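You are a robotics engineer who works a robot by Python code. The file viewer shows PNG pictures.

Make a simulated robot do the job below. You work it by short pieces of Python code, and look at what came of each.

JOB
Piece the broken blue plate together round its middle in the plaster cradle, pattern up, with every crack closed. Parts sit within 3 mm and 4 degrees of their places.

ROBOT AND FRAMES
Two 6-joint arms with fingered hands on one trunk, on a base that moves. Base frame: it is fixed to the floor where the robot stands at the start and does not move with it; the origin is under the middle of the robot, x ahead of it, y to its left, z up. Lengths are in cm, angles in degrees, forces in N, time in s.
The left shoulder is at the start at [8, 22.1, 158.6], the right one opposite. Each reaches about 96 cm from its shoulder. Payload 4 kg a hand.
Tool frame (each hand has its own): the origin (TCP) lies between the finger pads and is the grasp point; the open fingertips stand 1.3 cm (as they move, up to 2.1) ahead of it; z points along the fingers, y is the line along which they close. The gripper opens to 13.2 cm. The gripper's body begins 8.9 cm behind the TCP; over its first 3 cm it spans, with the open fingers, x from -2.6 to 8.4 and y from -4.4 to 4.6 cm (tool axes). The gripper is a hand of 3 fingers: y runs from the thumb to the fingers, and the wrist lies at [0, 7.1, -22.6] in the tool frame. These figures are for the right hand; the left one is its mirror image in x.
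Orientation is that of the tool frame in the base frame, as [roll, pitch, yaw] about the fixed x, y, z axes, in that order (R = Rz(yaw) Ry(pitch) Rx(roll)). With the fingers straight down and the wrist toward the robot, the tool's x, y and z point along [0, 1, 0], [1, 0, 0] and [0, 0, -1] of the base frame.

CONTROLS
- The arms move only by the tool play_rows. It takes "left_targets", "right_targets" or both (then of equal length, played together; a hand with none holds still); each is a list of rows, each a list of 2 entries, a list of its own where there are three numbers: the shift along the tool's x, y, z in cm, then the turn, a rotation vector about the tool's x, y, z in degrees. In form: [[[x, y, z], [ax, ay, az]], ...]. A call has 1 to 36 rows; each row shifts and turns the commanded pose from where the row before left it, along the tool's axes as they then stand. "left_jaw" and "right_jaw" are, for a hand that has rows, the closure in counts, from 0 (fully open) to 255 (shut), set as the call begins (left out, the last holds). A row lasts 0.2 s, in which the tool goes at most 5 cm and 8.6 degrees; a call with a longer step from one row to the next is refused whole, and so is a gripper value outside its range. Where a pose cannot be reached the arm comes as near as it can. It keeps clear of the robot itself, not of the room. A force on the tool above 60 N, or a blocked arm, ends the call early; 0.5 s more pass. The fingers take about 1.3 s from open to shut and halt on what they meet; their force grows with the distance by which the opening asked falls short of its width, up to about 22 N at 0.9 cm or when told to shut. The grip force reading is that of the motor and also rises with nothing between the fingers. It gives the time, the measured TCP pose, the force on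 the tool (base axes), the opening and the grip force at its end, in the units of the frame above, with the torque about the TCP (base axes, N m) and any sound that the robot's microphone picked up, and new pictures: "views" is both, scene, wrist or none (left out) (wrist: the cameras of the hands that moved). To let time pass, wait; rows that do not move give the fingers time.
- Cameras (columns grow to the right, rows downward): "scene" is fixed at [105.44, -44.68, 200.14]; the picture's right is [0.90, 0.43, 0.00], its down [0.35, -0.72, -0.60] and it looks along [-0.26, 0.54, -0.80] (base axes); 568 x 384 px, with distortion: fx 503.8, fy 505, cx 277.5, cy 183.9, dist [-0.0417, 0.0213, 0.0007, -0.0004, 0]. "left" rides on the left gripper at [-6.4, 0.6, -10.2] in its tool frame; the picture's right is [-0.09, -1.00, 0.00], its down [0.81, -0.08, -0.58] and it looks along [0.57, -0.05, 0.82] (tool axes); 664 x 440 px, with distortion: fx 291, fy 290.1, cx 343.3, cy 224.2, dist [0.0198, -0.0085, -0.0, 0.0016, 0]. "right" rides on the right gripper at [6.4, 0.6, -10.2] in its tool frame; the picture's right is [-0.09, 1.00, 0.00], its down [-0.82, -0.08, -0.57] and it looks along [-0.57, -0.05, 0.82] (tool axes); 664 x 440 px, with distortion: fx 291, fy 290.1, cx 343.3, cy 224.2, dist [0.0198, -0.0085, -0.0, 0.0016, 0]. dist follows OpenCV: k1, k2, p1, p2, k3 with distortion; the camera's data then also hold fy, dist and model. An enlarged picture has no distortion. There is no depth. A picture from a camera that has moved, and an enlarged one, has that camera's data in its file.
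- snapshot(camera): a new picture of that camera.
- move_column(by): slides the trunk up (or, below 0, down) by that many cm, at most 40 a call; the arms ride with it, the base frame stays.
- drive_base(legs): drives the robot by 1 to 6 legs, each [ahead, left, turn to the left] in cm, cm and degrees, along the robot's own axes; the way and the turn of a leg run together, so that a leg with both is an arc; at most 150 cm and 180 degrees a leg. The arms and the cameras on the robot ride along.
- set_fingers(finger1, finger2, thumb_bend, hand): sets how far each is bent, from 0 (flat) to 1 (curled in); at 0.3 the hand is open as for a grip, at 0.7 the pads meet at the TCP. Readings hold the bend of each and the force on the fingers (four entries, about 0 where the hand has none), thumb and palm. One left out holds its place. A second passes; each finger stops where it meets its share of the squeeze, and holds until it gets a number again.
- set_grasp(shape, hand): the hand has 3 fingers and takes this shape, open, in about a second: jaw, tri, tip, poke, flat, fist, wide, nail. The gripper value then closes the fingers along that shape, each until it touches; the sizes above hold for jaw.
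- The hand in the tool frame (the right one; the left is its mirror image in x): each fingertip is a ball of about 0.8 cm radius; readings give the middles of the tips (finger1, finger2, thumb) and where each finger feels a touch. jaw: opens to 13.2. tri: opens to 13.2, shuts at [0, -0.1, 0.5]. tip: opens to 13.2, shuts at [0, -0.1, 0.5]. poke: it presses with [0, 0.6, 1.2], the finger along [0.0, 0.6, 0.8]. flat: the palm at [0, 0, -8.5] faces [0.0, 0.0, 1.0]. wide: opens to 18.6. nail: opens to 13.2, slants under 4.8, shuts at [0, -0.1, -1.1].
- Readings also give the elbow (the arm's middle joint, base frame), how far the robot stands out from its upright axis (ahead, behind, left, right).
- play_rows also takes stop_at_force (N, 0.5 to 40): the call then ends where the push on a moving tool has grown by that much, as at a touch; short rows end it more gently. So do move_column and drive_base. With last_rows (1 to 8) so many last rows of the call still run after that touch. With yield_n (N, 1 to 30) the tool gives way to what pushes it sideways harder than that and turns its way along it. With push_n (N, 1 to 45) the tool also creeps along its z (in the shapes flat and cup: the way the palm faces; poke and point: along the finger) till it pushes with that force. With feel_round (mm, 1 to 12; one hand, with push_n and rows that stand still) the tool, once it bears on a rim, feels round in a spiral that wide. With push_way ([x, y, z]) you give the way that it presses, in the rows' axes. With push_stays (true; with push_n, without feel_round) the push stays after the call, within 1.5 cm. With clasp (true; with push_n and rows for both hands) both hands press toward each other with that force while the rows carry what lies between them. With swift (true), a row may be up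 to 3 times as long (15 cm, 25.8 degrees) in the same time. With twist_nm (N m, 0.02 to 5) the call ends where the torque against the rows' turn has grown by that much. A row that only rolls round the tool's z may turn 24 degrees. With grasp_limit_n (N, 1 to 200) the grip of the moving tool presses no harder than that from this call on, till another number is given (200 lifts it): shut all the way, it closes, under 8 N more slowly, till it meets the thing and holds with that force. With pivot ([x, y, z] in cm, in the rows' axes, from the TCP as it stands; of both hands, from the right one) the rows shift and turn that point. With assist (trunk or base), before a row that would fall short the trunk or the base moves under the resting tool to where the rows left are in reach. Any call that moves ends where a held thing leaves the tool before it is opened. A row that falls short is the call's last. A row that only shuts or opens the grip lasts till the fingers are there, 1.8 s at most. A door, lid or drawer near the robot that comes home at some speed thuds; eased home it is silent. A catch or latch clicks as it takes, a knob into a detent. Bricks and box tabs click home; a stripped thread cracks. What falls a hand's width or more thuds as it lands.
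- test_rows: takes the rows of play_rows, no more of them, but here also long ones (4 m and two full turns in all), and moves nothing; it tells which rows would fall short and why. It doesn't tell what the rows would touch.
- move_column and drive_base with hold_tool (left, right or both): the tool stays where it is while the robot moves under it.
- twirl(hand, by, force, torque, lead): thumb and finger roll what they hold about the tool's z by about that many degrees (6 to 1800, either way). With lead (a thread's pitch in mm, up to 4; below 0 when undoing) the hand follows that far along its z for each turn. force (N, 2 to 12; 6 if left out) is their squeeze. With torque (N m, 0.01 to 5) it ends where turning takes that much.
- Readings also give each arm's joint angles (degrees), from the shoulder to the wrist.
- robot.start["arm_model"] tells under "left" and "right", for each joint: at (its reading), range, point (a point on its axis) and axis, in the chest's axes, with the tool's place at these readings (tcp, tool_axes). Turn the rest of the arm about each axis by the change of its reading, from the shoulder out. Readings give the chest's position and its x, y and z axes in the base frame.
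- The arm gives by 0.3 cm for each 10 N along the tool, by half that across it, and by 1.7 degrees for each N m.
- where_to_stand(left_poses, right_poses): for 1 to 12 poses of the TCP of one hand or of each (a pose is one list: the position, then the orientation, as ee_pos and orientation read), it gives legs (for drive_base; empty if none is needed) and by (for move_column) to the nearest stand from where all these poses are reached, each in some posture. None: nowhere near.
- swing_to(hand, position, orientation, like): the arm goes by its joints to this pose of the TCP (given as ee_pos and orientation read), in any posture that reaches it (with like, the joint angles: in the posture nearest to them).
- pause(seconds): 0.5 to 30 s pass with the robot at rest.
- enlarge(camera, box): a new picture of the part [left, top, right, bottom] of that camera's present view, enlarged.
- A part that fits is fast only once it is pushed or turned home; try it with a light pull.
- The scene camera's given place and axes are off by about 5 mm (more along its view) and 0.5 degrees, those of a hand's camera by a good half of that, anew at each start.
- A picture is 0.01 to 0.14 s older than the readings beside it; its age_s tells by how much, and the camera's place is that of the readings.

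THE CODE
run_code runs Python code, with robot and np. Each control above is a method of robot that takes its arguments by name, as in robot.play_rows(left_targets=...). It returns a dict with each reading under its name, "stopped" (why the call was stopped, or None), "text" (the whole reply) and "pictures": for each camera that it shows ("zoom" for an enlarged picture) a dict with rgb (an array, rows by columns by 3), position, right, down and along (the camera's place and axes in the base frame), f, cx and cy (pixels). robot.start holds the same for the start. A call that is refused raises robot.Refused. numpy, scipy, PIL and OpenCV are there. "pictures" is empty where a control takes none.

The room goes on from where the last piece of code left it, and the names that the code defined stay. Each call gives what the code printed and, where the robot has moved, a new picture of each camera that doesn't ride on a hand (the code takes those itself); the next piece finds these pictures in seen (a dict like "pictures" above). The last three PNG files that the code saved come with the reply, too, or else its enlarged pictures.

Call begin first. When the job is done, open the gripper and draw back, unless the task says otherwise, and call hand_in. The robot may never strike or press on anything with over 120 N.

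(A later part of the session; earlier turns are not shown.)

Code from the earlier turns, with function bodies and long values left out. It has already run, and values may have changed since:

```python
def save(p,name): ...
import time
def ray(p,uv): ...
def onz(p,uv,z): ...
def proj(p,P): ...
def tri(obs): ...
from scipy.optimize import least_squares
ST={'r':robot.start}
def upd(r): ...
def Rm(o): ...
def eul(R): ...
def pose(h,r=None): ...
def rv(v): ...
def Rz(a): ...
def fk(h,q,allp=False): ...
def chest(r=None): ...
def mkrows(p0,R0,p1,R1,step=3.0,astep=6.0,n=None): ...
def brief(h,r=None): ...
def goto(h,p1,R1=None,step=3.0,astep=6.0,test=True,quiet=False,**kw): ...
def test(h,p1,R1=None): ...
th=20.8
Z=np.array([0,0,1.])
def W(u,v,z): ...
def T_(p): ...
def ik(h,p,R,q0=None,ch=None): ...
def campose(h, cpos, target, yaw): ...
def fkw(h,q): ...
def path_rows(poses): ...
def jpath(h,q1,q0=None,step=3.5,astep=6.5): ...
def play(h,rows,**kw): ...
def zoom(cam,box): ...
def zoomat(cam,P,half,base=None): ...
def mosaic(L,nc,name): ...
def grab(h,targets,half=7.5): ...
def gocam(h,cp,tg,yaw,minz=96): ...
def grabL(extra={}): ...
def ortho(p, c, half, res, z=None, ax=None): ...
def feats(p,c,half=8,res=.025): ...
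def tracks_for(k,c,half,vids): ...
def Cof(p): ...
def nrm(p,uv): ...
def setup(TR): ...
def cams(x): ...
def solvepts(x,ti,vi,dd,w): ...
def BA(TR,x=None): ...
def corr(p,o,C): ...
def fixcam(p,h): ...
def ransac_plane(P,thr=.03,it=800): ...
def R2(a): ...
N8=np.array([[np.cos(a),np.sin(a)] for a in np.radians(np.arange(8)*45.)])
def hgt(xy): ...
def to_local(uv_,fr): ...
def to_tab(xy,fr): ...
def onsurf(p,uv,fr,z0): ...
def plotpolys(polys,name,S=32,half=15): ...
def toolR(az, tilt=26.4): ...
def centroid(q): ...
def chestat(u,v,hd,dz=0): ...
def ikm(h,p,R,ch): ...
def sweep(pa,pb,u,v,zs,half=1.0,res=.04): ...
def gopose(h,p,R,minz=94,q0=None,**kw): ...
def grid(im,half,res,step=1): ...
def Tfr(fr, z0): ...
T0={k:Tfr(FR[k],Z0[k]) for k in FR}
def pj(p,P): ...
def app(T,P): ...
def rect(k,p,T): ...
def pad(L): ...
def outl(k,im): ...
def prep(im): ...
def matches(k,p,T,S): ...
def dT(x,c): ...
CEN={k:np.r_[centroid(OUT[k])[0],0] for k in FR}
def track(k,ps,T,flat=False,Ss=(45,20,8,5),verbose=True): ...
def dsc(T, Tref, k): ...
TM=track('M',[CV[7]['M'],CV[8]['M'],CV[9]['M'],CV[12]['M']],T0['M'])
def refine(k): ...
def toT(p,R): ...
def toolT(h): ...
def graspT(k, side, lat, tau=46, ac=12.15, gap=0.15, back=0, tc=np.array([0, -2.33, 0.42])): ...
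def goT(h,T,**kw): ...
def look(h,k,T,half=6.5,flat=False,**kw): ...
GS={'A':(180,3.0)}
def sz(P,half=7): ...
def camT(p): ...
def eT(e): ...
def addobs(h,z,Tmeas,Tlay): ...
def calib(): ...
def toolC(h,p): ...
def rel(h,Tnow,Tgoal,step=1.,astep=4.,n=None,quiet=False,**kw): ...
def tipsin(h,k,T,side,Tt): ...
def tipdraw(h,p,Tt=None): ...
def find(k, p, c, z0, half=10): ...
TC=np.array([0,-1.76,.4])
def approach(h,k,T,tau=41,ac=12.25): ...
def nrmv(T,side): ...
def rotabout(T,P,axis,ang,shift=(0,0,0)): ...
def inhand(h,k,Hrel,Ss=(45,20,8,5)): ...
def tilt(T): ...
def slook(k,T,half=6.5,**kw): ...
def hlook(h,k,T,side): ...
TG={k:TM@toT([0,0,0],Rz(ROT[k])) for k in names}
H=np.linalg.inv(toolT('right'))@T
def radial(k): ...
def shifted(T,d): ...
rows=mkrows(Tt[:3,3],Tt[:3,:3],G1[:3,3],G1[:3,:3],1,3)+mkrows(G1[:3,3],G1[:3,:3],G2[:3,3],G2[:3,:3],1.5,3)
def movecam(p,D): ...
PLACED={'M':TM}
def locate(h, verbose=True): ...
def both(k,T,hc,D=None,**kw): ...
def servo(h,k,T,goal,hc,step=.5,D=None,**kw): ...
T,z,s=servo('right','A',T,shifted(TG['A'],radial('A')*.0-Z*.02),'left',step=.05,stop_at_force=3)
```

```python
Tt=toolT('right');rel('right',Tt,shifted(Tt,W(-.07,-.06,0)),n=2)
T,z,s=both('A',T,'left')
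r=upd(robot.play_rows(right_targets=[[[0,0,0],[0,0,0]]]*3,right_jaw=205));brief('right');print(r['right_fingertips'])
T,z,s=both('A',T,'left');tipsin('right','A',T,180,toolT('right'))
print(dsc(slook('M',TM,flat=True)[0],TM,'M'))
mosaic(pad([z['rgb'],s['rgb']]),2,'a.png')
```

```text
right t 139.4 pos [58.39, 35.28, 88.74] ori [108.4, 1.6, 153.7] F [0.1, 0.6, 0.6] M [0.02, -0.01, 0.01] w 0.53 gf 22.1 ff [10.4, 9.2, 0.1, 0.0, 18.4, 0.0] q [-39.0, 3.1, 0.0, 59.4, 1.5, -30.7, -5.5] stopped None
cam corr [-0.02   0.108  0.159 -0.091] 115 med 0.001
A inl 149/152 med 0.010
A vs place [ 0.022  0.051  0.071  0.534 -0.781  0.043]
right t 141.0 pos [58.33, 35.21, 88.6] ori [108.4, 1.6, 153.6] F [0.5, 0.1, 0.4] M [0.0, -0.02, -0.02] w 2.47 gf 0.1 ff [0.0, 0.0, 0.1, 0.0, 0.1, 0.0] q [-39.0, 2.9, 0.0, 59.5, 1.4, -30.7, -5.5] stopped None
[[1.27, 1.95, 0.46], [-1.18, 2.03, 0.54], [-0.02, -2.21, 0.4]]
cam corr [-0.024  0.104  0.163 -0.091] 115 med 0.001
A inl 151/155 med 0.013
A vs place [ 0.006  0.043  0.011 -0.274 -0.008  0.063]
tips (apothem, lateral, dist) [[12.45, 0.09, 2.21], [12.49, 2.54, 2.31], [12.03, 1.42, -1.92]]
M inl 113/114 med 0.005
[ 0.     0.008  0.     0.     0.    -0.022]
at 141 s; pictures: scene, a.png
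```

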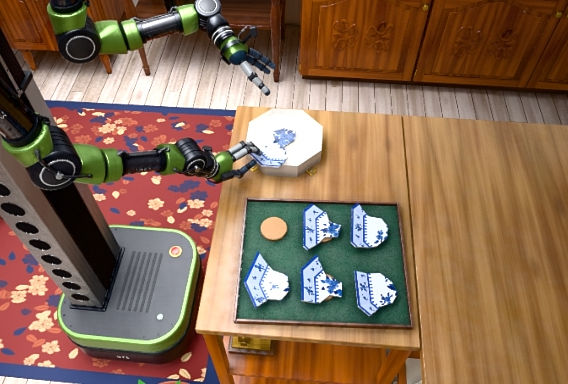

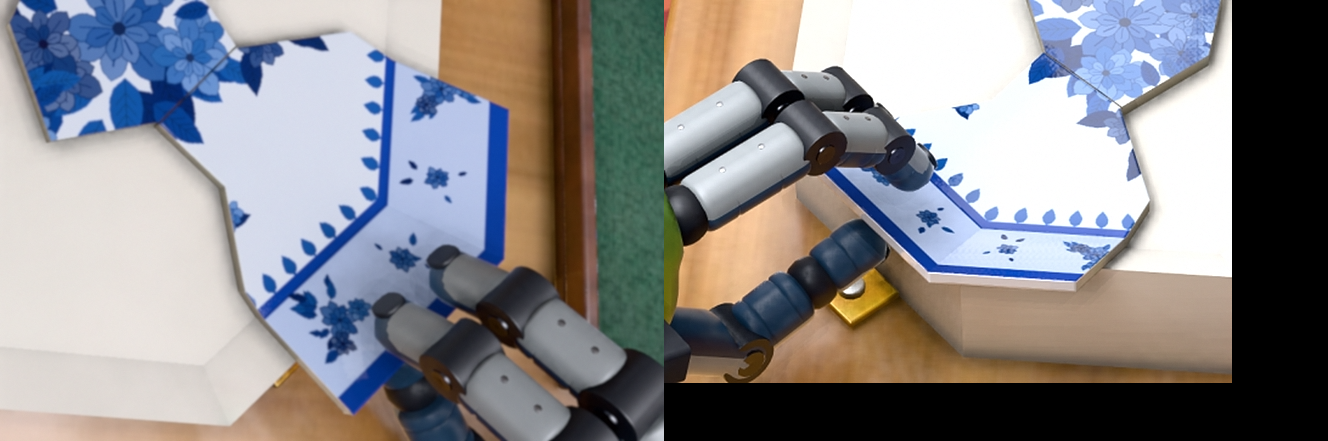

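```python
PLACED['A']=T
def retreat(h,k,T):
    up,outw=nrmv(T,GS[k][0]);Tt=toolT(h);G1=shifted(Tt,outw*3.2);G2=shifted(G1,outw*2+Z*6)
    rows=mkrows(Tt[:3,3],Tt[:3,:3],G1[:3,3],G1[:3,:3],.6,3)+mkrows(G1[:3,3],G1[:3,:3],G2[:3,3],G2[:3,:3],1.5,3)
    play(h,rows);brief(h)
retreat('right','A',T)
T,z,s=both('A',T,'left');PLACED['A']=T
GS.update({'B':(180,-1.1),'C':(180,.2),'D':(225,-3.3),'E':(180,-2.2),'F':(180,1.1)})
def keyposes(k,gs):
    a=T0[k]@graspT(k,*gs,tau=41,tc=TC);b=shifted(T0[k]@graspT(k,*gs,tau=19,tc=TC),Z*6);c=TG[k]@graspT(k,*gs,tau=19,tc=TC)
    return a,b,c
def ok(h,T,ch):
    best=None
    for q0 in ([0,10,0,80,0,-60,0],[0,10,0,80,20,-60,-90],[-40,10,0,80,-20,-60,70]):
        q,e,m=ik(h,T[:3,3],T[:3,:3],q0,ch)
        if e<.05 and q[5]<-12: return int(min(m,-q[5]))
    return -1
t0=time.time()
for h,k,gs in (('left','D',(225,-3.3)),('left','D',(180,3.1)),('left','B',GS['B']),('right','E',GS['E']),('right','F',GS['F']),('left','C',GS['C'])):
    kp=keyposes(k,gs);print(h,k,gs)
    for u,v,hd in ((20,-8,0),(25,0,0),(20,-8,-25),(20,-8,25),(20,15,0),(20,15,-25),(20,15,25),(20,0,45),(20,35,-25),(20,50,-45)):
        print('   ',(u,v,hd),[[ok(h,T_k,chestat(u,v,hd,dz)) for T_k in kp] for dz in (0,-15)])
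print(time.time()-t0)
```

```text
right t 143.7 pos [56.28, 30.89, 97.04] ori [108.5, 1.6, 153.7] F [-0.1, 0.1, -0.6] M [0.02, 0.01, 0.02] w 2.47 gf 0.1 ff [0.0, 0.1, 0.1, 0.1, 0.0, 0.0] q [-38.2, -10.5, 0.0, 88.9, 1.6, -46.8, -6.0] stopped None
cam corr [-0.029  0.097  0.167 -0.096] 115 med 0.001
A inl 179/182 med 0.013
A vs place [ 0.006  0.045  0.012 -0.249  0.07   0.043]
left D (225, -3.3)
    (20, -8, 0) [[-1, -1, -1], [32, 28, -1]]
    (25, 0, 0) [[-1, -1, -1], [26, 16, 18]]
    (20, -8, -25) [[33, 31, -1], [22, 18, -1]]
    (20, -8, 25) [[-1, -1, -1], [-1, -1, -1]]
    (20, 15, 0) [[-1, -1, -1], [-1, -1, 23]]
    (20, 15, -25) [[-1, -1, -1], [-1, -1, 13]]
    (20, 15, 25) [[-1, -1, -1], [-1, -1, -1]]
    (20, 0, 45) [[-1, -1, -1], [-1, -1, -1]]
    (20, 35, -25) [[-1, -1, 39], [-1, -1, 23]]
    (20, 50, -45) [[-1, -1, 51], [-1, -1, 29]]
left D (180, 3.1)
    (20, -8, 0) [[40, 46, -1], [28, 43, -1]]
    (25, 0, 0) [[17, 41, -1], [30, 40, -1]]
    (20, -8, -25) [[51, 51, -1], [25, 38, -1]]
    (20, -8, 25) [[-1, 33, -1], [35, 37, -1]]
    (20, 15, 0) [[-1, -1, -1], [-1, 34, -1]]
    (20, 15, -25) [[-1, -1, -1], [36, 41, -1]]
    (20, 15, 25) [[-1, -1, -1], [-1, -1, -1]]
    (20, 0, 45) [[-1, -1, -1], [-1, 18, -1]]
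    (20, 35, -25) [[-1, -1, -1], [-1, -1, 23]]
    (20, 50, -45) [[-1, -1, -1], [-1, -1, 20]]
left B (180, -1.1)
    (20, -8, 0) [[24, 44, 44], [30, 44, 21]]
    (25, 0, 0) [[22, 48, 45], [29, 40, 22]]
    (20, -8, -25) [[53, 47, 16], [26, 41, 14]]
    (20, -8, 25) [[-1, -1, -1], [42, 51, 29]]
    (20, 15, 0) [[-1, -1, 54], [-1, 42, 38]]
    (20, 15, -25) [[-1, 23, 43], [32, 38, 30]]
    (20, 15, 25) [[-1, -1, 49], [-1, -1, 40]]
    (20, 0, 45) [[-1, -1, -1], [-1, 16, 37]]
    (20, 35, -25) [[-1, -1, 34], [-1, -1, 31]]
    (20, 50, -45) [[-1, -1, 31], [-1, -1, 32]]
right E (180, -2.2)
    (20, -8, 0) [[46, 39, -1], [29, 47, -1]]
    (25, 0, 0) [[54, 40, -1], [27, 40, -1]]
    (20, -8, -25) [[-1, 30, -1], [37, 52, -1]]
    (20, -8, 25) [[53, 40, -1], [27, 35, -1]]
    (20, 15, 0) [[34, 43, -1], [29, 45, -1]]
    (20, 15, -25) [[-1, 15, -1], [39, 51, -1]]
    (20, 15, 25) [[48, 41, -1], [26, 40, 21]]
    (20, 0, 45) [[35, 28, -1], [25, 28, 17]]
    (20, 35, -25) [[-1, -1, -1], [-1, 37, -1]]
    (20, 50, -45) [[-1, -1, -1], [-1, -1, -1]]
right F (180, 1.1)
    (20, -8, 0) [[-1, -1, -1], [41, 54, 33]]
    (25, 0, 0) [[-1, 34, 26], [34, 50, 30]]
    (20, -8, -25) [[-1, -1, -1], [-1, 31, 18]]
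    (20, -8, 25) [[25, 37, -1], [31, 49, 31]]
    (20, 15, 0) [[-1, -1, 45], [31, 54, 38]]
    (20, 15, -25) [[-1, -1, 32], [-1, -1, 33]]
    (20, 15, 25) [[-1, 28, 52], [35, 46, 34]]
    (20, 0, 45) [[37, 37, 48], [29, 37, 26]]
    (20, 35, -25) [[-1, -1, 36], [-1, -1, 40]]
    (20, 50, -45) [[-1, -1, 33], [-1, -1, 50]]
left C (180, 0.2)
    (20, -8, 0) [[-1, -1, -1], [35, 54, -1]]
    (25, 0, 0) [[-1, -1, -1], [41, 51, -1]]
    (20, -8, -25) [[-1, 38, -1], [32, 48, -1]]
    (20, -8, 25) [[-1, -1, -1], [-1, -1, -1]]
    (20, 15, 0) [[-1, -1, -1], [-1, -1, -1]]
    (20, 15, -25) [[-1, -1, -1], [24, 51, -1]]
    (20, 15, 25) [[-1, -1, -1], [-1, -1, -1]]
    (20, 0, 45) [[-1, -1, -1], [-1, -1, -1]]
    (20, 35, -25) [[-1, -1, -1], [-1, -1, -1]]
    (20, 50, -45) [[-1, -1, -1], [-1, -1, -1]]
27.478473663330078
at 144 s; pictures: scene, 338_zoom.png, 340_zoom.png, 341_zoom.png
```

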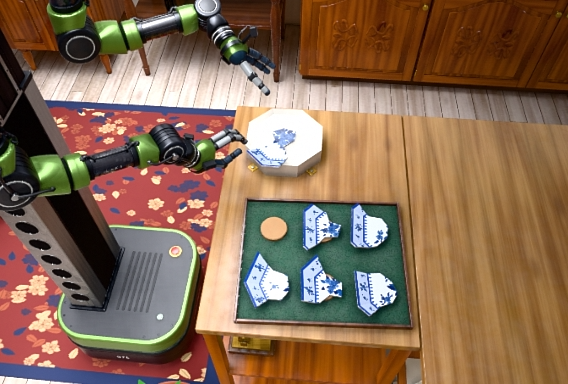

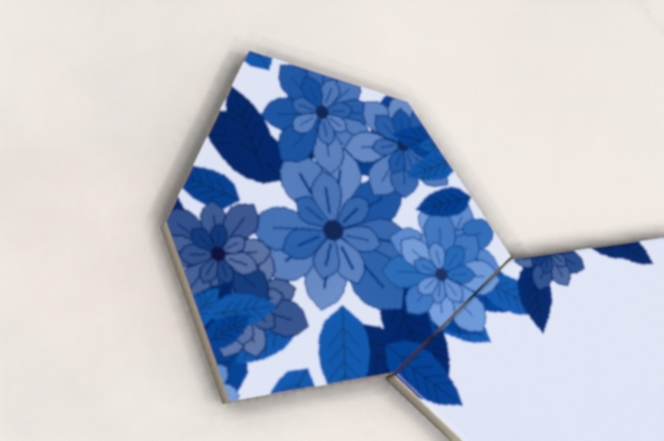

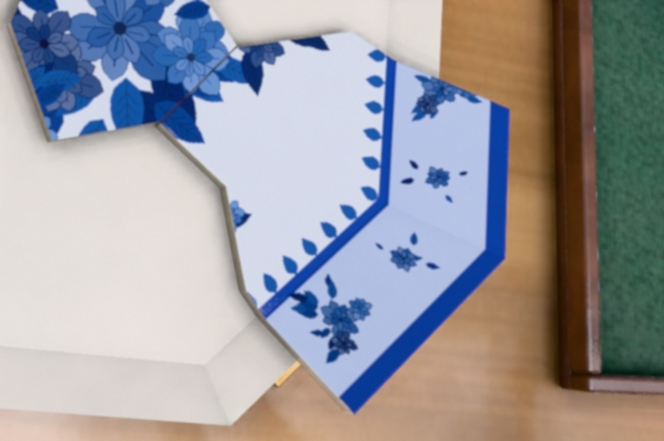

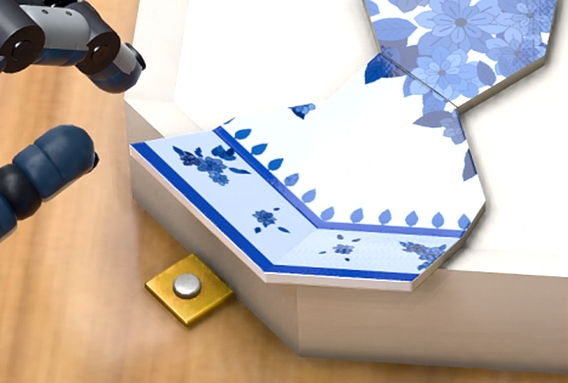

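```python
S=seen['scene'];print(T_(onz(fixcam(S,'scene'),[(199,262),(191,325),(160,355),(70,335)],25)),T_(onz(fixcam(S,'scene'),[(199,262),(191,325)],15)))
ch=chestat(25,0,0,-15)
for h,q in(('right',[55,-20,0,100,0,-50,20]),('right',[60,-25,0,95,0,-40,0]),('left',[0,-25,0,100,0,-45,0])):
    p,R,pts=fk(h,q,True);print(h,T_(ch[0]+ch[1]@p),T_(pts@ch[1].T+ch[0])[[3,5]].ravel(),T_((ch[1]@R).T).ravel())
for k in 'DB':
  for T_k in keyposes(k,GS[k]):
    q,e,m=ik('left',T_k[:3,3],T_k[:3,:3],[-40,10,0,80,-20,-60,70],ch);p,R,pts=fk('left',q,True);print(k,q.round(),round(e,2),T_(pts@ch[1].T+ch[0])[[3,5]].round().ravel())
```

```text
[[ 42.898  10.187  25.   ]
 [ 44.559 -14.995  25.   ]
 [ 35.841 -26.578  25.   ]
 [  2.132 -22.561  25.   ]] [[ 40.613  15.283  15.   ]
 [ 42.369 -11.344  15.   ]]
right [ 54.684 -58.481  82.764] [ 27.718 -14.681 107.058  46.686 -41.718  97.401] [ 0.939  0.296  0.174 -0.044 -0.399  0.916  0.341 -0.868 -0.362]
right [ 51.718 -54.459  78.393] [ 26.822 -11.521 108.005  42.286 -38.208  92.751] [ 0.866  0.5    0.003  0.168 -0.298  0.94   0.471 -0.813 -0.342]
left [71.536 21.94  81.317] [ 20.618  21.903 108.041  52.709  21.922  95.622] [ 0.     1.     0.001  0.339 -0.002  0.941  0.941  0.    -0.339]
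D [-64.  45.   0.  28.  -9. -74.  95.] 0.0 [ 46.  -4. 120.  60. -33. 106.]
D [-70.  50.   0.  19. -31. -76. 109.] 0.0 [ 43.  -7. 122.  54. -36. 106.]
D [  35.   31.    0.   47.   25.  -97. -126.] 0.0 [ 51.  35. 113.  78.  53. 103.]
B [-38.  17.   0.  75.  -6. -85.  42.] 0.0 [ 44.  13. 109.  71.  -8. 106.]
B [-45.   8.   0.  86. -23. -75.  51.] 0.0 [ 40.  15. 107.  64.  -9. 106.]
B [ 48. -11.   0. 102.  31. -92. -93.] 0.0 [ 31.  19. 106.  54.  45. 103.]
at 144 s; pictures: none, as the robot has not moved
```

```python
qR,e,m=ik('right',W(60,-58,102),toolR(-35,15),[50,-10,0,100,0,-60,0],ch);print(qR,e,m)
qL,e,m=ik('left',W(74,16,102),toolR(-5,20),[0,-10,0,100,0,-60,0],ch);print(qL,e,m)
for h,q in(('right',qR),('left',qL)):
    ps,rows=jpath(h,q);P=T_([p for p,_ in ps]);print(len(rows),P[::3].round().T)
    if P[:,2].min()>96: play(h,rows,**{h+'_jaw':220});brief(h)
```

```text
[ 66.297 -16.389   0.    126.377  17.457 -79.614 -29.829] 1.295597734384322e-13 20.622839017750792
[-10.798 -22.078   0.    133.236  -2.828 -81.447   5.509] 4.7269992840221296e-14 13.764241616902666
25 [[ 63.  69.  72.  74.  74.  71.  67.  61.  55.]
 [  9.   1.  -8. -18. -27. -36. -45. -51. -57.]
 [ 97.  99. 101. 104. 106. 109. 111. 114. 116.]]
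right t 150.0 pos [70.07, -35.39, 117.14] ori [105.2, -0.1, 75.9] F [-1.4, 0.5, -0.5] M [0.0, 0.01, 0.02] w 1.86 gf 0.1 ff [0.1, 0.1, 0.0, 0.0, 0.0, 0.0] q [66.1, -16.2, 0.0, 125.9, 17.6, -79.4, -29.8] stopped None
18 [[ 69.  69.  69.  68.  68.  67.  67.]
 [ 26.  24.  22.  20.  19.  17.  16.]
 [105. 105. 106. 108. 110. 113. 117.]]
left t 154.3 pos [56.91, 38.63, 117.04] ori [110.4, -0.3, 105.7] F [0.4, -0.1, -0.4] M [0.0, 0.01, 0.02] w 1.84 gf 0.1 ff [0.0, 0.1, 0.0, 0.1, 0.1, 0.0] q [-11.2, -21.9, 0.0, 133.1, -3.4, -81.7, 5.7] stopped None
at 154 s; pictures: scene
```

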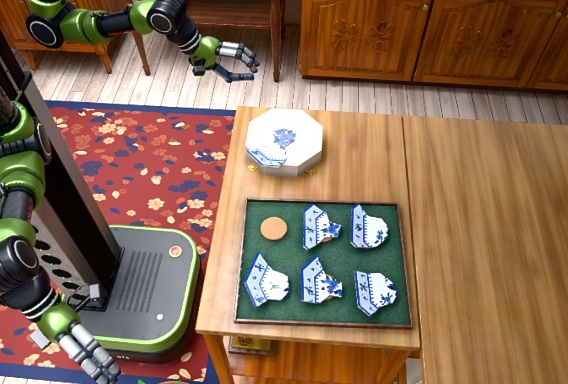

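```python
r=upd(robot.move_column(by=-15));r=upd(robot.drive_base(legs=[[7,0,0]]));print(r['stopped'],r['robot x, y, heading'],T_(np.array(r['chest position'])));brief('left');brief('right')
GS['D']=(225,-3.3)
Tp=shifted(T0['D']@graspT('D',*GS['D'],tau=41,back=3.5,gap=.3,tc=TC),Z*6)
q,e,m=ik('left',Tp[:3,3],Tp[:3,:3],[-60,40,0,30,-9,-74,95]);print(q,e,m)
ps,rows=jpath('left',q);P=T_([p for p,_ in ps]);print(len(rows),P[::3].round().T)
print(robot.test_rows(left_targets=rows)['text'])
```

```text
None [23.49, 8.55, 20.5] [ 24.767  -0.134 144.03 ]
left t 158.5 pos [63.33, 40.82, 102.12] ori [110.4, -0.3, 105.8] F [-0.4, 0.0, 0.0] M [-0.02, 0.04, 0.02] w 1.9 gf 0.0 ff [0.1, 0.1, 0.0, 0.0, 0.0, 0.0] q [-11.4, -21.9, 0.0, 133.0, -3.4, -81.5, 5.9] stopped None
right t 158.5 pos [76.57, -33.13, 102.12] ori [104.9, -0.1, 75.8] F [0.8, -1.1, 0.8] M [0.01, 0.03, -0.02] w 1.86 gf 0.0 ff [0.0, 0.1, 0.1, 0.1, 0.0, 0.0] q [66.3, -16.2, 0.0, 125.8, 17.8, -79.3, -29.9] stopped None
[-65.929  39.686   0.     50.589  -8.752 -91.023  94.843] 3.7118662594118125e-14 23.976577043268477
18 [[ 73.  78.  80.  81.  79.  75.  68.]
 [ 16.  10.   3.  -5. -14. -21. -28.]
 [102.  97.  93.  91.  90.  91.  93.]]
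every row is in reach
left fingertips at the last pose, as now bent (base frame): [[75.8, -1.4, 94.6], [74.0, 0.2, 94.6], [73.4, -2.4, 92.0]]
at 158 s; pictures: scene
```

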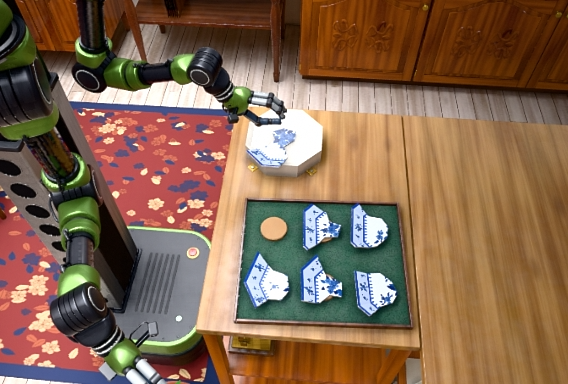

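```python
Tq=shifted(Tp,Z*3)
t=test('left',Tq[:3,3],Tq[:3,:3])['text'];print(t)
if t.startswith('every'):
    goT('left',Tq,step=3,astep=5)
    T,z,full=look('left','D',T0['D']);print(dsc(T,T0['D'],'D'));addobs('left',z,T,T0['D'])
    goT('left',shifted(Tp,-Z*2),step=1.5)
    T,z,full=look('left','D',T0['D']);print(dsc(T,T0['D'],'D'));addobs('left',z,T,T0['D'])
    print(ST['r']['left_fingertips'])
    zz=fixcam(zoom('left',[230,130,470,290]),'left')
    mosaic(pad([z['rgb'],tipdraw('left',zz)]),2,'a.png')
```

```text
every row is in reach
left fingertips at the last pose, as now bent (base frame): [[75.5, -1.6, 97.4], [73.7, -0.1, 97.4], [73.1, -2.7, 94.8]]
left t 162.1 pos [73.61, -1.88, 96.45] ori [130.6, -0.2, 139.5] F [-0.4, -0.6, 0.2] M [-0.03, -0.03, 0.03] w 1.9 gf 0.1 ff [0.0, 0.0, 0.0, 0.0, 0.1, 0.0] q [-66.4, 38.7, 0.0, 56.9, -9.4, -96.4, 94.2] stopped None
   err [ 0.009  0.279 -0.043] [ 0.434 -0.107 -0.119]
D inl 100/101 med 0.007
[ 0.02  -0.014 -0.087 -0.42   0.296 -0.201]
left t 163.6 pos [73.58, -2.43, 91.52] ori [131.2, 0.2, 139.6] F [0.0, 0.7, 0.8] M [0.03, -0.02, 0.03] w 1.9 gf 0.1 ff [0.0, 0.0, 0.0, 0.0, 0.0, 0.0] q [-66.4, 40.2, 0.0, 46.1, -8.8, -86.8, 95.9] stopped None
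   err [-0.021 -0.271  0.027] [-0.282 -0.023 -0.019]
D inl 104/104 med 0.008
[-0.035 -0.09  -0.133 -0.1    0.255 -0.188]
[[-1.21, 1.66, 0.53], [1.17, 1.75, 0.46], [0.02, -1.7, 0.38]]
at 164 s; pictures: scene, a.png
```

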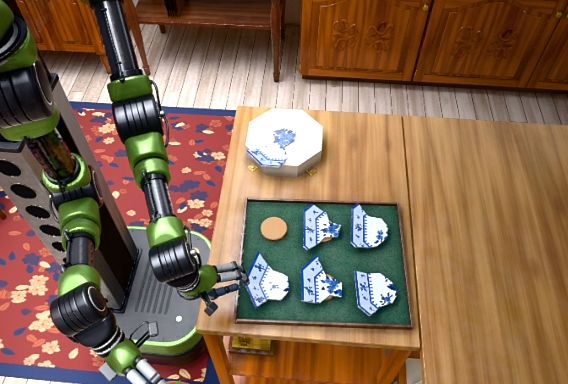

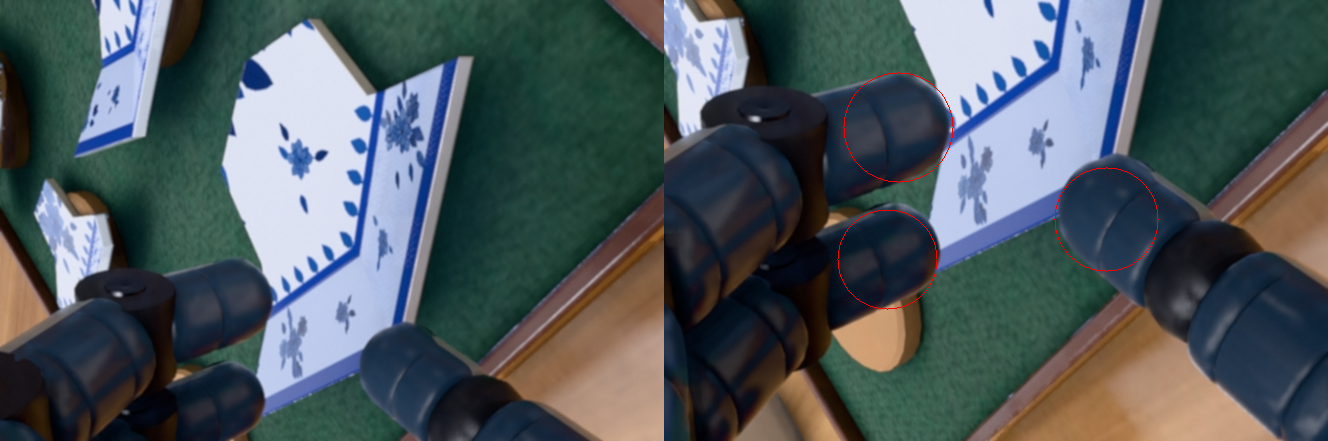

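```python
GS['D']=(225,-3.2);TC=np.array([0,-1.72,.4])
T,z=approach('left','D',T,ac=12.1)
s=sz(pose('left')[0]);mosaic(pad([tipdraw('left',z),s['rgb']]),2,'a.png')
```

```text
moved? [ 0.     0.001  0.002  0.007 -0.005 -0.006]
  moved? [-0.052 -0.058 -0.096  0.038  0.023  0.189]
  moved? [ 0.105  0.094  0.04  -0.196 -0.075 -0.029]
left t 168.6 pos [75.53, -0.23, 86.0] ori [131.5, -0.1, 139.5] F [0.5, 0.5, 1.6] M [-0.05, 0.03, 0.03] w 1.85 gf 0.1 ff [0.1, 0.0, 0.1, 0.0, 2.0, 0.0] q [-63.8, 46.1, 0.0, 25.5, -9.0, -72.1, 95.5] stopped stopped in row 6 (left hand): the force on the tool changed by as much as was asked; the commanded pose now lies on the row's line, as far along as the tool got
D inl 46/59 med 0.011
  moved? [-0.091  0.148  0.091  0.065  0.065 -0.023]
tips (apothem, lateral, dist) [[11.57, -1.94, 1.85], [11.61, -4.32, 1.96], [12.44, -3.17, -1.42]]
left t 168.6 pos [75.53, -0.23, 86.0] ori [131.5, -0.1, 139.5] F [0.5, 0.5, 1.6] M [-0.05, 0.03, 0.03] w 1.85 gf 0.1 ff [0.1, 0.0, 0.1, 0.0, 2.0, 0.0] q [-63.8, 46.1, 0.0, 25.5, -9.0, -72.1, 95.5] stopped stopped in row 6 (left hand): the force on the tool changed by as much as was asked; the commanded pose now lies on the row's line, as far along as the tool got
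at 169 s; pictures: scene, a.png
```

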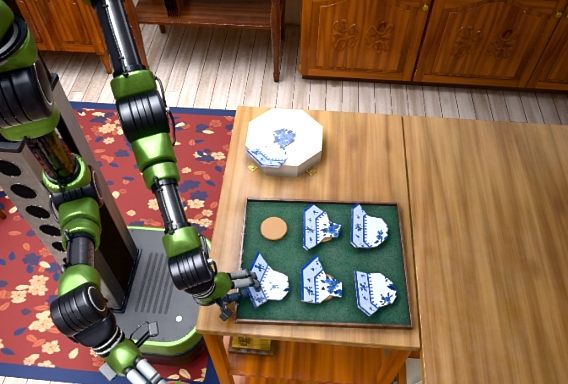

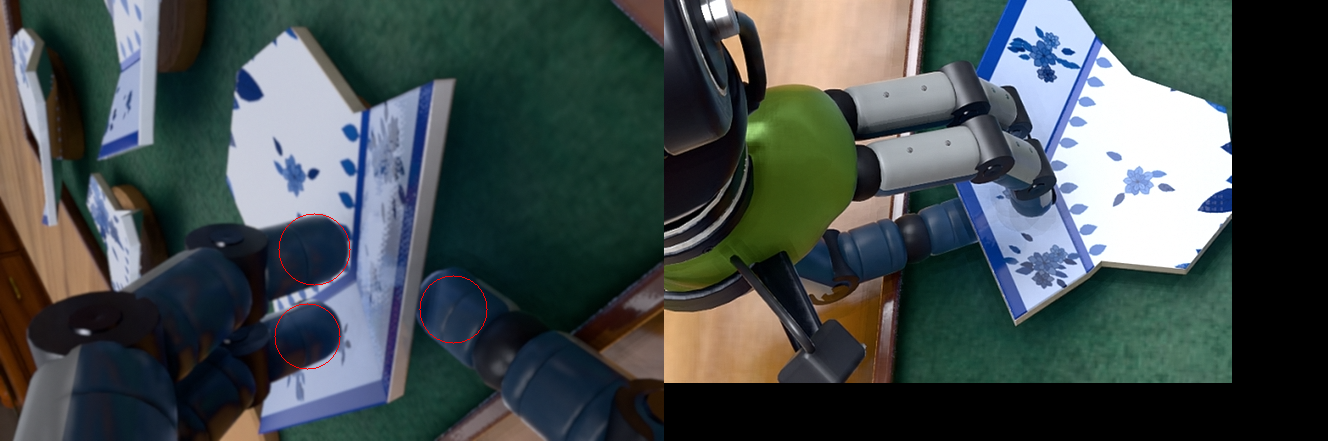

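```python
def settle(h,k,T,z,tau,gap,ac,tc):
    r=rel(h,toolC(h,z),T@graspT(k,*GS[k],tau=tau,ac=ac,gap=gap,tc=tc),step=.15,astep=1,stop_at_force=3)
    Tn,z,full=look(h,k,T);print('  moved?',dsc(Tn,T,k));tipsin(h,k,Tn,GS[k][0],toolC(h,z));return Tn,z
T,z=settle('left','D',T,z,44,.15,12.45,TC)
r=upd(robot.play_rows(left_targets=[[[0,0,0],[0,0,0]]]*2,left_jaw=232));print(r['left_fingertips'],r['left_grip_width'])
T,z,full=look('left','D',T);tipsin('left','D',T,225,toolC('left',z))
tc=np.array(r['left_fingertips'][2])*[0,1,1]
T,z=settle('left','D',T,z,44,.15,12.1,tc)
save({'rgb':tipdraw('left',z)},'a.png')
```

```text
left t 169.7 pos [75.58, 0.09, 85.91] ori [134.4, -0.4, 139.4] F [0.3, 0.2, 0.8] M [-0.01, -0.03, -0.02] w 1.85 gf 0.0 ff [0.0, 0.0, 0.0, 0.1, 0.4, 0.0] q [-62.6, 44.7, 0.0, 29.1, -5.9, -74.3, 93.1] stopped None
D inl 53/66 med 0.012
  moved? [-0.053 -0.046 -0.201 -0.199  0.173  0.08 ]
tips (apothem, lateral, dist) [[11.32, -2.0, 1.89], [11.37, -4.38, 2.01], [12.3, -3.18, -1.47]]
[[-1.15, 1.44, 0.57], [1.23, 1.49, 0.62], [0.0, -1.74, 0.54]] 1.14
D inl 47/59 med 0.013
tips (apothem, lateral, dist) [[11.38, -2.08, 1.64], [11.33, -4.46, 1.68], [12.26, -3.25, -1.38]]
left t 172.2 pos [75.86, 0.26, 85.97] ori [134.6, 0.1, 139.5] F [-0.5, -0.5, -1.0] M [0.03, 0.01, -0.04] w 1.06 gf 0.2 ff [0.1, 0.0, 0.1, 0.0, 0.6, 0.0] q [-62.2, 43.7, 0.0, 31.2, -5.7, -74.9, 92.6] stopped None
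D inl 51/61 med 0.012
  moved? [ 0.064 -0.077  0.09   0.025 -0.063 -0.124]
tips (apothem, lateral, dist) [[11.18, -2.03, 1.63], [11.15, -4.49, 1.75], [12.12, -3.32, -1.05]]
at 172 s; pictures: scene, a.png
```

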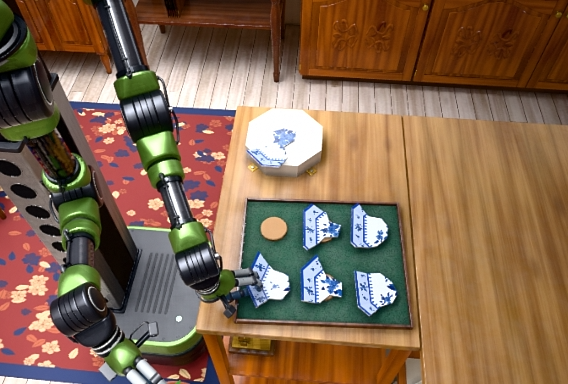

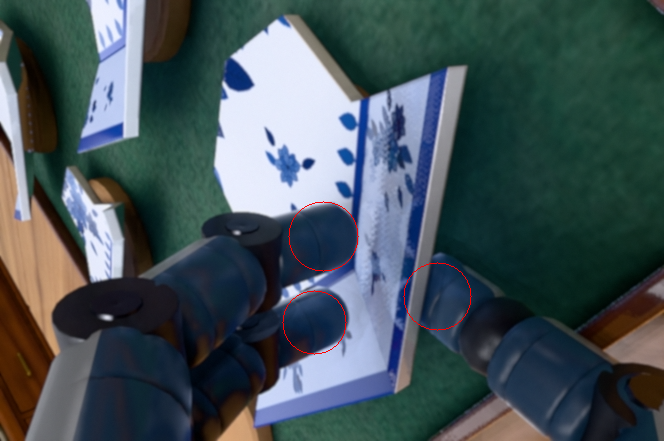

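```python
n=np.r_[N8[5],0];tv=T[:3,:3]@np.array([-n[1],n[0],0])
Tt=toolC('left',z);rel('left',Tt,shifted(Tt,tv*.22),n=2,quiet=True)
def shut(h,k,T):
    r=upd(robot.play_rows(**{h+'_targets':[[[0,0,0],[0,0,0]]]*4,h+'_jaw':255},grasp_limit_n=200));brief(h);print(r[h+'_fingertips'],r.get(h+'_touch'))
    Tn,z,full=look(h,k,T);print('  moved?',dsc(Tn,T,k));tipsin(h,k,Tn,GS[k][0],toolC(h,z));return Tn,z
T,z=shut('left','D',T)
def tau_of(T): return np.degrees(np.arcsin(-T[2,2]))
def flatten(h,k,T,steps):
    for dtau,dz in steps:
        Tt=toolT(h);tp=np.array(ST['r'][h+'_fingertips']);P=app(Tt,(tp[:2].mean(0)+tp[2])/2)
        G=rotabout(Tt,P,Tt[:3,0],dtau,[0,0,dz])
        r=rel(h,Tt,G,step=.2,astep=1,quiet=True)
        print('tau %.1f'%tau_of(toolT(h)),r[h+'_contact_force'],r[h+'_grip_force'],r[h+'_finger forces'],r['stopped'])
        if r['stopped']: break
        Tn,s=slook(k,shifted(T,Z*dz*.5),verbose=False)
        if Tn is None: print('lost');break
        T=Tn;print('   tilt',tilt(T),'c',T_(app(T,CEN[k])));tipsin(h,k,T,GS[k][0],toolT(h))
    return T,s
T,s=flatten('left','D',T,[(-4,.6),(-6,.7),(-7,.8),(-8,.9)])
mosaic(pad([zoom('left',[200,100,500,300])['rgb'],s['rgb']]),2,'a.png')
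```

```text
left t 174.7 pos [75.81, 0.05, 86.05] ori [134.5, 0.1, 139.4] F [0.3, 0.8, -0.3] M [0.03, -0.1, -0.02] w 0.52 gf 21.6 ff [10.2, 9.2, 0.1, 0.1, 18.5, 0.0] q [-62.2, 44.8, 0.0, 29.1, -5.9, -73.9, 92.8] stopped None
[[-1.18, 0.53, 0.39], [1.24, 0.44, 0.38], [0.0, -1.22, 0.34]] [[-1.17, -0.03, 0.64], [1.2, -0.07, 0.73], [-0.01, -0.58, 0.1]]
D inl 38/42 med 0.009
  moved? [ 0.098  0.068 -0.007 -0.306  0.732  1.793]
tips (apothem, lateral, dist) [[11.78, -2.01, 0.85], [11.75, -4.43, 0.79], [12.24, -3.23, -0.8]]
tau 40.4 [0.4, 1.1, -0.4] 21.6 [9.4, 8.9, 0.0, 0.0, 18.3, 0.0] None
   tilt [-2.39  4.17] c [ 74.252 -24.758  85.347]
tips (apothem, lateral, dist) [[11.53, -2.17, 0.44], [11.49, -4.59, 0.38], [11.79, -3.43, -1.16]]
tau 34.4 [0.2, -0.6, -0.6] 22.2 [9.6, 8.9, 0.0, 0.0, 19.0, 0.0] None
   tilt [-4.87  8.86] c [ 74.124 -24.754  85.657]
tips (apothem, lateral, dist) [[11.69, -2.16, 0.45], [11.67, -4.58, 0.37], [11.79, -3.36, -1.1]]
tau 29.6 [-0.9, 0.8, -0.7] 21.5 [9.9, 9.6, 0.0, 0.0, 20.3, 0.0] None
   tilt [-6.2  11.34] c [ 73.911 -24.519  86.315]
tips (apothem, lateral, dist) [[11.66, -2.02, 0.58], [11.76, -4.45, 0.56], [11.67, -3.21, -0.83]]
tau 23.6 [0.7, -0.1, -1.3] 21.9 [9.8, 9.0, 0.1, 0.0, 19.9, 0.0] None
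   tilt [-3.06  6.34] c [ 73.757 -24.054  87.698]
tips (apothem, lateral, dist) [[11.6, -2.3, 0.37], [11.68, -4.74, 0.34], [11.6, -3.5, -1.17]]
at 182 s; pictures: scene, a.png
```

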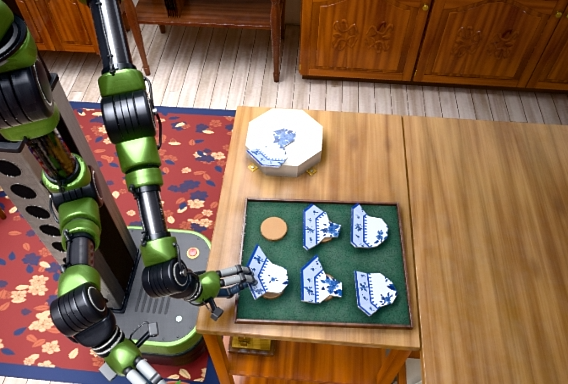

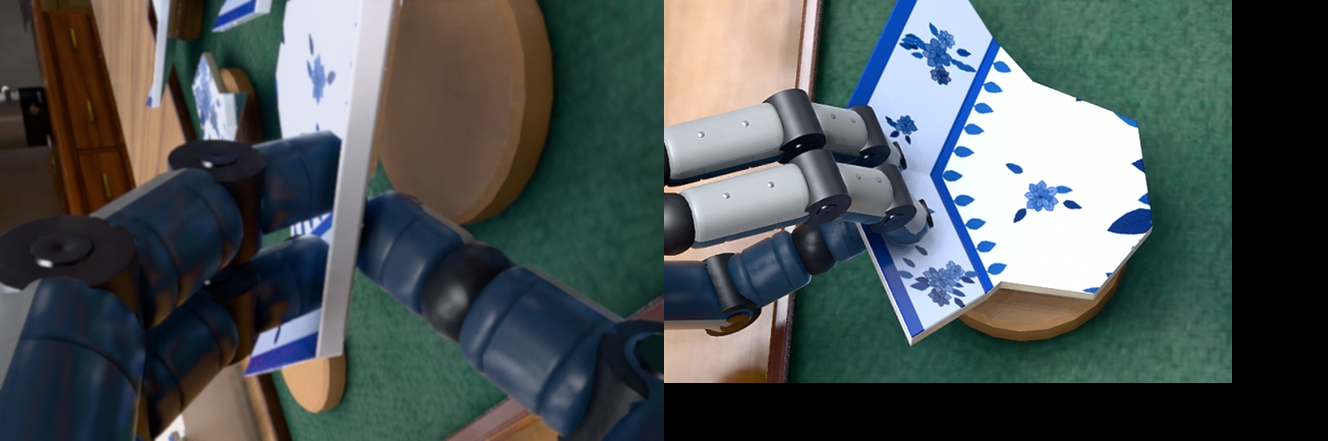

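```python
brief('left')
H=np.linalg.inv(toolT('left'))@T
def wprows(Ts,step=1.8,astep=3.5):
    rows=[]
    for a,b in zip(Ts[:-1],Ts[1:]): rows+=mkrows(a[:3,3],a[:3,:3],b[:3,3],b[:3,:3],step,astep)
    return rows
def level_at(H,k,tcp,az):
    # tool pose with the shard level, fingers heading to az, TCP at tcp
    R=H[:3,:3].T;zt=R[:,2];a=np.degrees(np.arctan2(zt[1],zt[0]));return toT(tcp,Rz(th+az-a)@R)
G=shifted(TG['D'],radial('D')*2+Z*3.5)@np.linalg.inv(H);print(T_(G[:3,3]),tau_of(G))
Ts=[toolT('left'),level_at(H,'D',W(70,-20,94),22),level_at(H,'D',W(72,5,96),-20),level_at(H,'D',W(76,30,96),-72),G]
def chk(h,Ts,ch=None):
    q=ST['r'][h+'_joint angles']
    for Tq in Ts:
        q,e,m=ik(h,Tq[:3,3],Tq[:3,:3],q,ch);print(T_(Tq[:3,3]).round(1),q.round(),round(e,2),round(m))
chk('left',Ts)
rows=wprows(Ts);print(len(rows));print(robot.test_rows(left_targets=wprows(Ts,4,8))['text'])
```

```text
left t 181.9 pos [75.05, 0.66, 88.97] ori [113.6, 0.1, 139.1] F [0.7, -0.1, -1.3] M [-0.06, 0.04, 0.04] w 0.49 gf 21.9 ff [9.8, 9.0, 0.1, 0.0, 19.9, 0.0] q [-68.8, 51.2, 0.0, 12.1, -28.2, -69.2, 108.9] stopped None
[79.277 35.869 91.401] 16.547027617267606
[ 70.4 -26.   89. ] [-68.  56.   0.   2. -29. -65. 111.] 0.05 0
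[ 70. -20.  94.] [-69.  55.   0.   2. -40. -74. 116.] 5.25 0
[72.  5. 96.] [ -32.   20.    0.    2. -159.  -61.  172.] 22.4 0
[76. 30. 96.] [  -0.   21.    0.    2. -164.  -54.  140.] 34.21 0
[79.3 35.9 91.4] [  36.   55.    0.    2. -153.   83.   43.] 1.2 0
40
every row is in reach
left fingertips at the last pose, as now bent (base frame): [[60.6, 60.5, 91.7], [62.8, 61.4, 91.7], [61.4, 61.6, 90.2]]
at 182 s; pictures: scene
```

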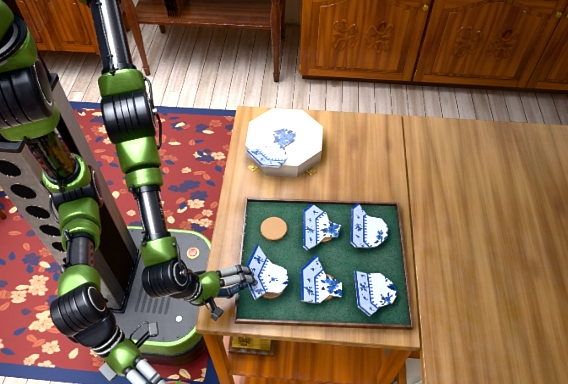

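```python
r=play('left',wprows(Ts[:2]));brief('left')
if not r['stopped']:
    Ts2=[toolT('left')]+Ts[2:];chk('left',Ts2)
    r=play('left',wprows(Ts2));brief('left')
T,s=slook('D',toolT('left')@H);print(dsc(T,TG['D'],'D'));tipsin('left','D',T,225,toolT('left'))
for yaw in range(-180,0,20):
    for cp in (W(68,12,114),W(64,20,114)):
        p,R=campose('right',cp,W(75,24,87),yaw+th);q,e,m=ik('right',p,R,[0,0,0,100,40,-70,70])
        if e<.05: print(yaw,T_(cp),q.round(),round(m))
save(s,'a.png')
```

```text
left t 183.6 pos [72.8, 6.04, 93.94] ori [106.5, 0.3, 133.0] F [0.5, 0.7, -1.6] M [-0.04, 0.03, 0.0] w 0.48 gf 21.5 ff [9.5, 9.4, 0.1, 0.0, 19.9, 0.0] q [-68.8, 24.0, 0.0, 65.5, -33.4, -89.8, 91.5] stopped None
[ 70.2 -20.2  93.9] [-68.  24.   0.  66. -33. -90.  91.] 0.0 25
[72.  5. 96.] [-25. -23.   0. 122.  -3. -65.   6.] 0.0 25
[76. 30. 96.] [  36.   12.    0.   86.   33. -107. -100.] 0.0 8
[79.3 35.9 91.4] [  36.   37.    0.   39.   26.  -98. -128.] 0.0 17
left t 191.4 pos [61.47, 61.69, 91.37] ori [106.5, 0.2, 20.1] F [0.0, -0.4, -1.5] M [0.02, 0.05, 0.01] w 0.3 gf 22.0 ff [9.2, 9.2, 0.0, 0.1, 19.5, 0.0] q [35.9, 34.9, 0.0, 43.1, 26.7, -98.5, -127.2] stopped None
D inl 97/103 med 0.012
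[ 1.282  1.521  3.101 -1.717  0.267  0.533]
tips (apothem, lateral, dist) [[12.1, -1.96, 0.61], [12.04, -4.37, 0.61], [12.0, -3.24, -1.0]]
-180 [ 68.  12. 114.] [-58.  24.   0.  93. 132.  92.  42.] 23
-180 [ 64.  20. 114.] [-68.  33.   0.  71. 115.  95.  47.] 20
-100 [ 68.  12. 114.] [-52.  -3.   0. 115.   2. -36. 132.] 32
-100 [ 64.  20. 114.] [-65.   5.   0. 105. -28. -45. 146.] 26
-80 [ 68.  12. 114.] [-44.  -5.   0. 115.  38. -43.  87.] 32
-80 [ 64.  20. 114.] [-59.   1.   0. 110.  -0. -45. 111.] 37
-60 [ 68.  12. 114.] [-36.  -3.   0. 113.  56. -60.  61.] 34
-60 [ 64.  20. 114.] [-53.   1.   0. 112.  22. -56.  82.] 35
-40 [ 68.  12. 114.] [-31.   1.   0. 109.  62. -78.  45.] 37
-40 [ 64.  20. 114.] [-47.   3.   0. 111.  34. -72.  62.] 36
-20 [ 68.  12. 114.] [-28.   6.   0. 104.  62. -94.  33.] 21
-20 [ 64.  20. 114.] [-42.   9.   0. 108.  40. -90.  46.] 25
at 191 s; pictures: scene, a.png
```

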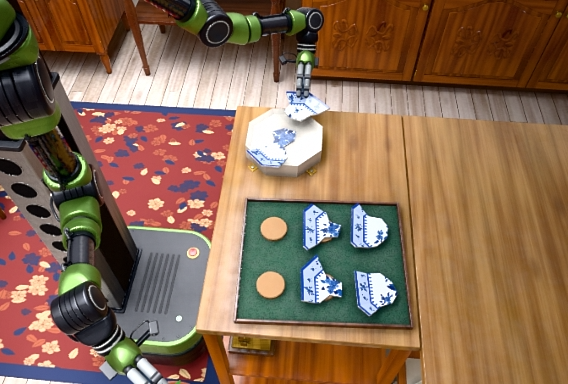

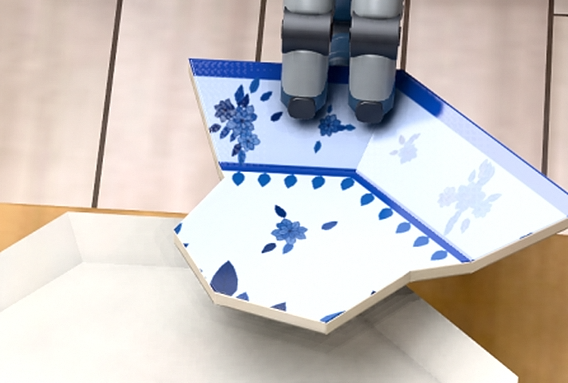

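```python
def viewpose(h,cp,tg,yaw,q0,minz=97,dry=False,via=None):
    p,R=campose(h,cp,tg,yaw+th);q,e,m=ik(h,p,R,q0);print(T_(p),q.round(),e,m)
    if e>.05: return
    ps,rows=jpath(h,q);P=T_([x[0] for x in ps]);print(P[::3].round().T)
    if P[:,2].min()<minz:
        rows=wprows([toolT(h)]+(via or [])+[toT(p,R)],3.5,6);t=robot.test_rows(**{h+'_targets':wprows([toolT(h)]+(via or [])+[toT(p,R)],5,8.5)})['text'];print(t)
        if not t.startswith('every'): return
    if not dry: play(h,rows,**{h+'_jaw':0});brief(h)
viewpose('right',W(64,19,115),W(76,25,87),-70,[-55,1,0,110,10,-50,95])
if abs(T_(pose('right')[0])[1]-20)<10:
    T,z,s=both('D',T,'right');tipsin('left','D',T,225,toolT('left'))
    mosaic(pad([z['rgb'],s['rgb']]),2,'a.png')
```

```text
[ 69.165  21.527 104.403] [-55.  -0.   0. 113.  16. -47.  92.] 6.975387533067105e-12 34.21791721725255
[[ 60.  65.  71.  76.  80.  84.  86.  87.  86.  84.  80.  74.]
 [-58. -56. -52. -47. -41. -34. -26. -18.  -9.  -0.   8.  16.]
 [102. 103. 103. 104. 105. 105. 105. 105. 105. 105. 105. 105.]]
right t 199.8 pos [57.42, 44.75, 104.86] ori [175.8, -60.5, 48.0] F [-0.6, 1.0, -0.7] M [0.0, -0.01, 0.02] w 13.17 gf 0.1 ff [0.0, 0.0, 0.0, 0.1, 0.0, 0.1] q [-54.5, -0.6, 0.0, 113.4, 15.6, -47.7, 92.5] stopped None
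cam corr [-0.02  -0.059  0.058  0.028] 115 med 0.002
D inl 195/205 med 0.013
D vs place [ 1.188  1.712  2.977 -0.631  0.06  -0.061]
tips (apothem, lateral, dist) [[12.0, -1.98, 0.71], [11.95, -4.39, 0.69], [11.88, -3.26, -0.91]]
at 200 s; pictures: scene, a.png
```

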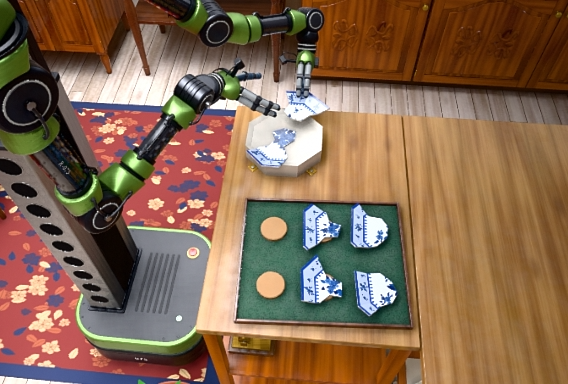

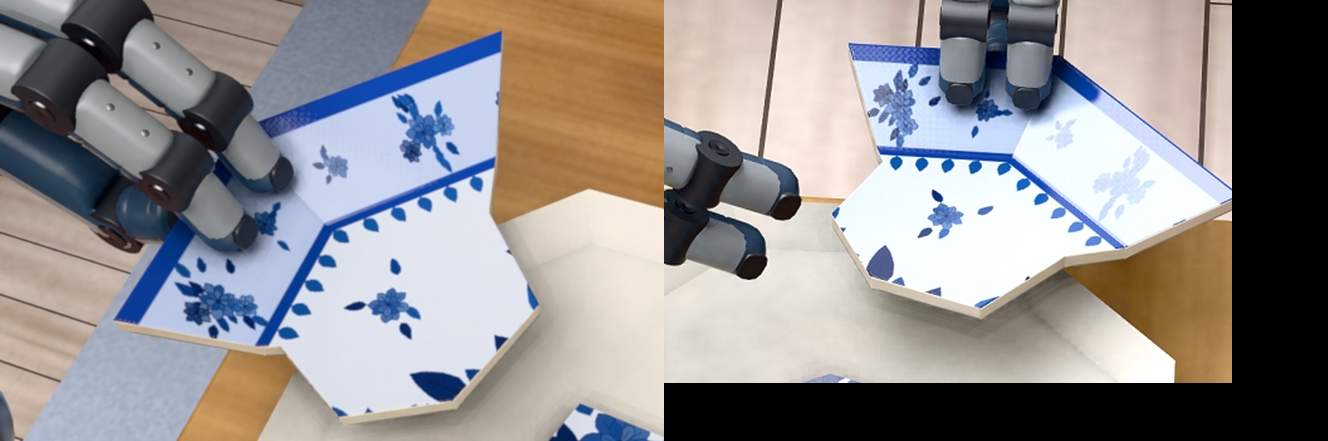

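```python
T,z,s=servo('left','D',T,shifted(TG['D'],radial('D')*.8+Z*.9),'right',step=.7,stop_at_force=3)
T,z,s=servo('left','D',T,shifted(TG['D'],radial('D')*.25+Z*.25),'right',step=.25,stop_at_force=3)
T,z,s=servo('left','D',T,shifted(TG['D'],radial('D')*.06+Z*.08),'right',step=.1,stop_at_force=3)
mosaic(pad([z['rgb'],s['rgb']]),2,'a.png')
```

```text
left t 201.9 pos [60.84, 60.47, 89.27] ori [107.0, 0.4, 19.8] F [-0.2, 0.1, -2.0] M [0.03, 0.02, -0.01] w 0.45 gf 22.1 ff [9.6, 9.3, 0.0, 0.0, 20.0, 0.0] q [35.3, 33.0, 0.0, 43.2, 26.0, -96.6, -127.9] stopped None
cam corr [-0.011 -0.055  0.094  0.022] 115 med 0.002
D inl 195/204 med 0.013
D vs place [ 0.27   0.678  0.893 -0.101  0.144 -0.1  ]
tips (apothem, lateral, dist) [[12.06, -1.9, 0.64], [12.01, -4.31, 0.62], [11.94, -3.18, -0.98]]
left t 203.1 pos [60.82, 59.89, 88.7] ori [107.0, 0.0, 20.1] F [-0.2, 1.0, -1.0] M [0.01, 0.02, 0.01] w 0.45 gf 22.4 ff [9.7, 9.2, 0.0, 0.0, 20.0, 0.0] q [35.2, 31.9, 0.0, 43.8, 26.4, -95.7, -127.7] stopped None
cam corr [ 0.003 -0.059  0.092  0.02 ] 115 med 0.002
D inl 193/204 med 0.013
D vs place [ 0.141  0.156  0.291 -0.15  -0.164  0.237]
tips (apothem, lateral, dist) [[12.07, -1.84, 0.67], [12.02, -4.25, 0.66], [11.95, -3.12, -0.94]]
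left t 204.4 pos [60.85, 59.75, 88.41] ori [107.1, 0.1, 19.6] F [-0.1, -0.2, -1.1] M [0.03, 0.0, 0.0] w 0.45 gf 22.4 ff [9.7, 9.3, 0.2, 0.0, 20.0, 0.0] q [35.1, 32.2, 0.0, 43.1, 26.2, -95.4, -128.2] stopped None
cam corr [-0.003 -0.058  0.094  0.014] 115 med 0.002
D inl 192/204 med 0.012
D vs place [ 0.023  0.109  0.056 -0.052 -0.205 -0.188]
tips (apothem, lateral, dist) [[11.97, -1.91, 0.66], [11.92, -4.32, 0.64], [11.85, -3.18, -0.96]]
at 204 s; pictures: scene, a.png
```

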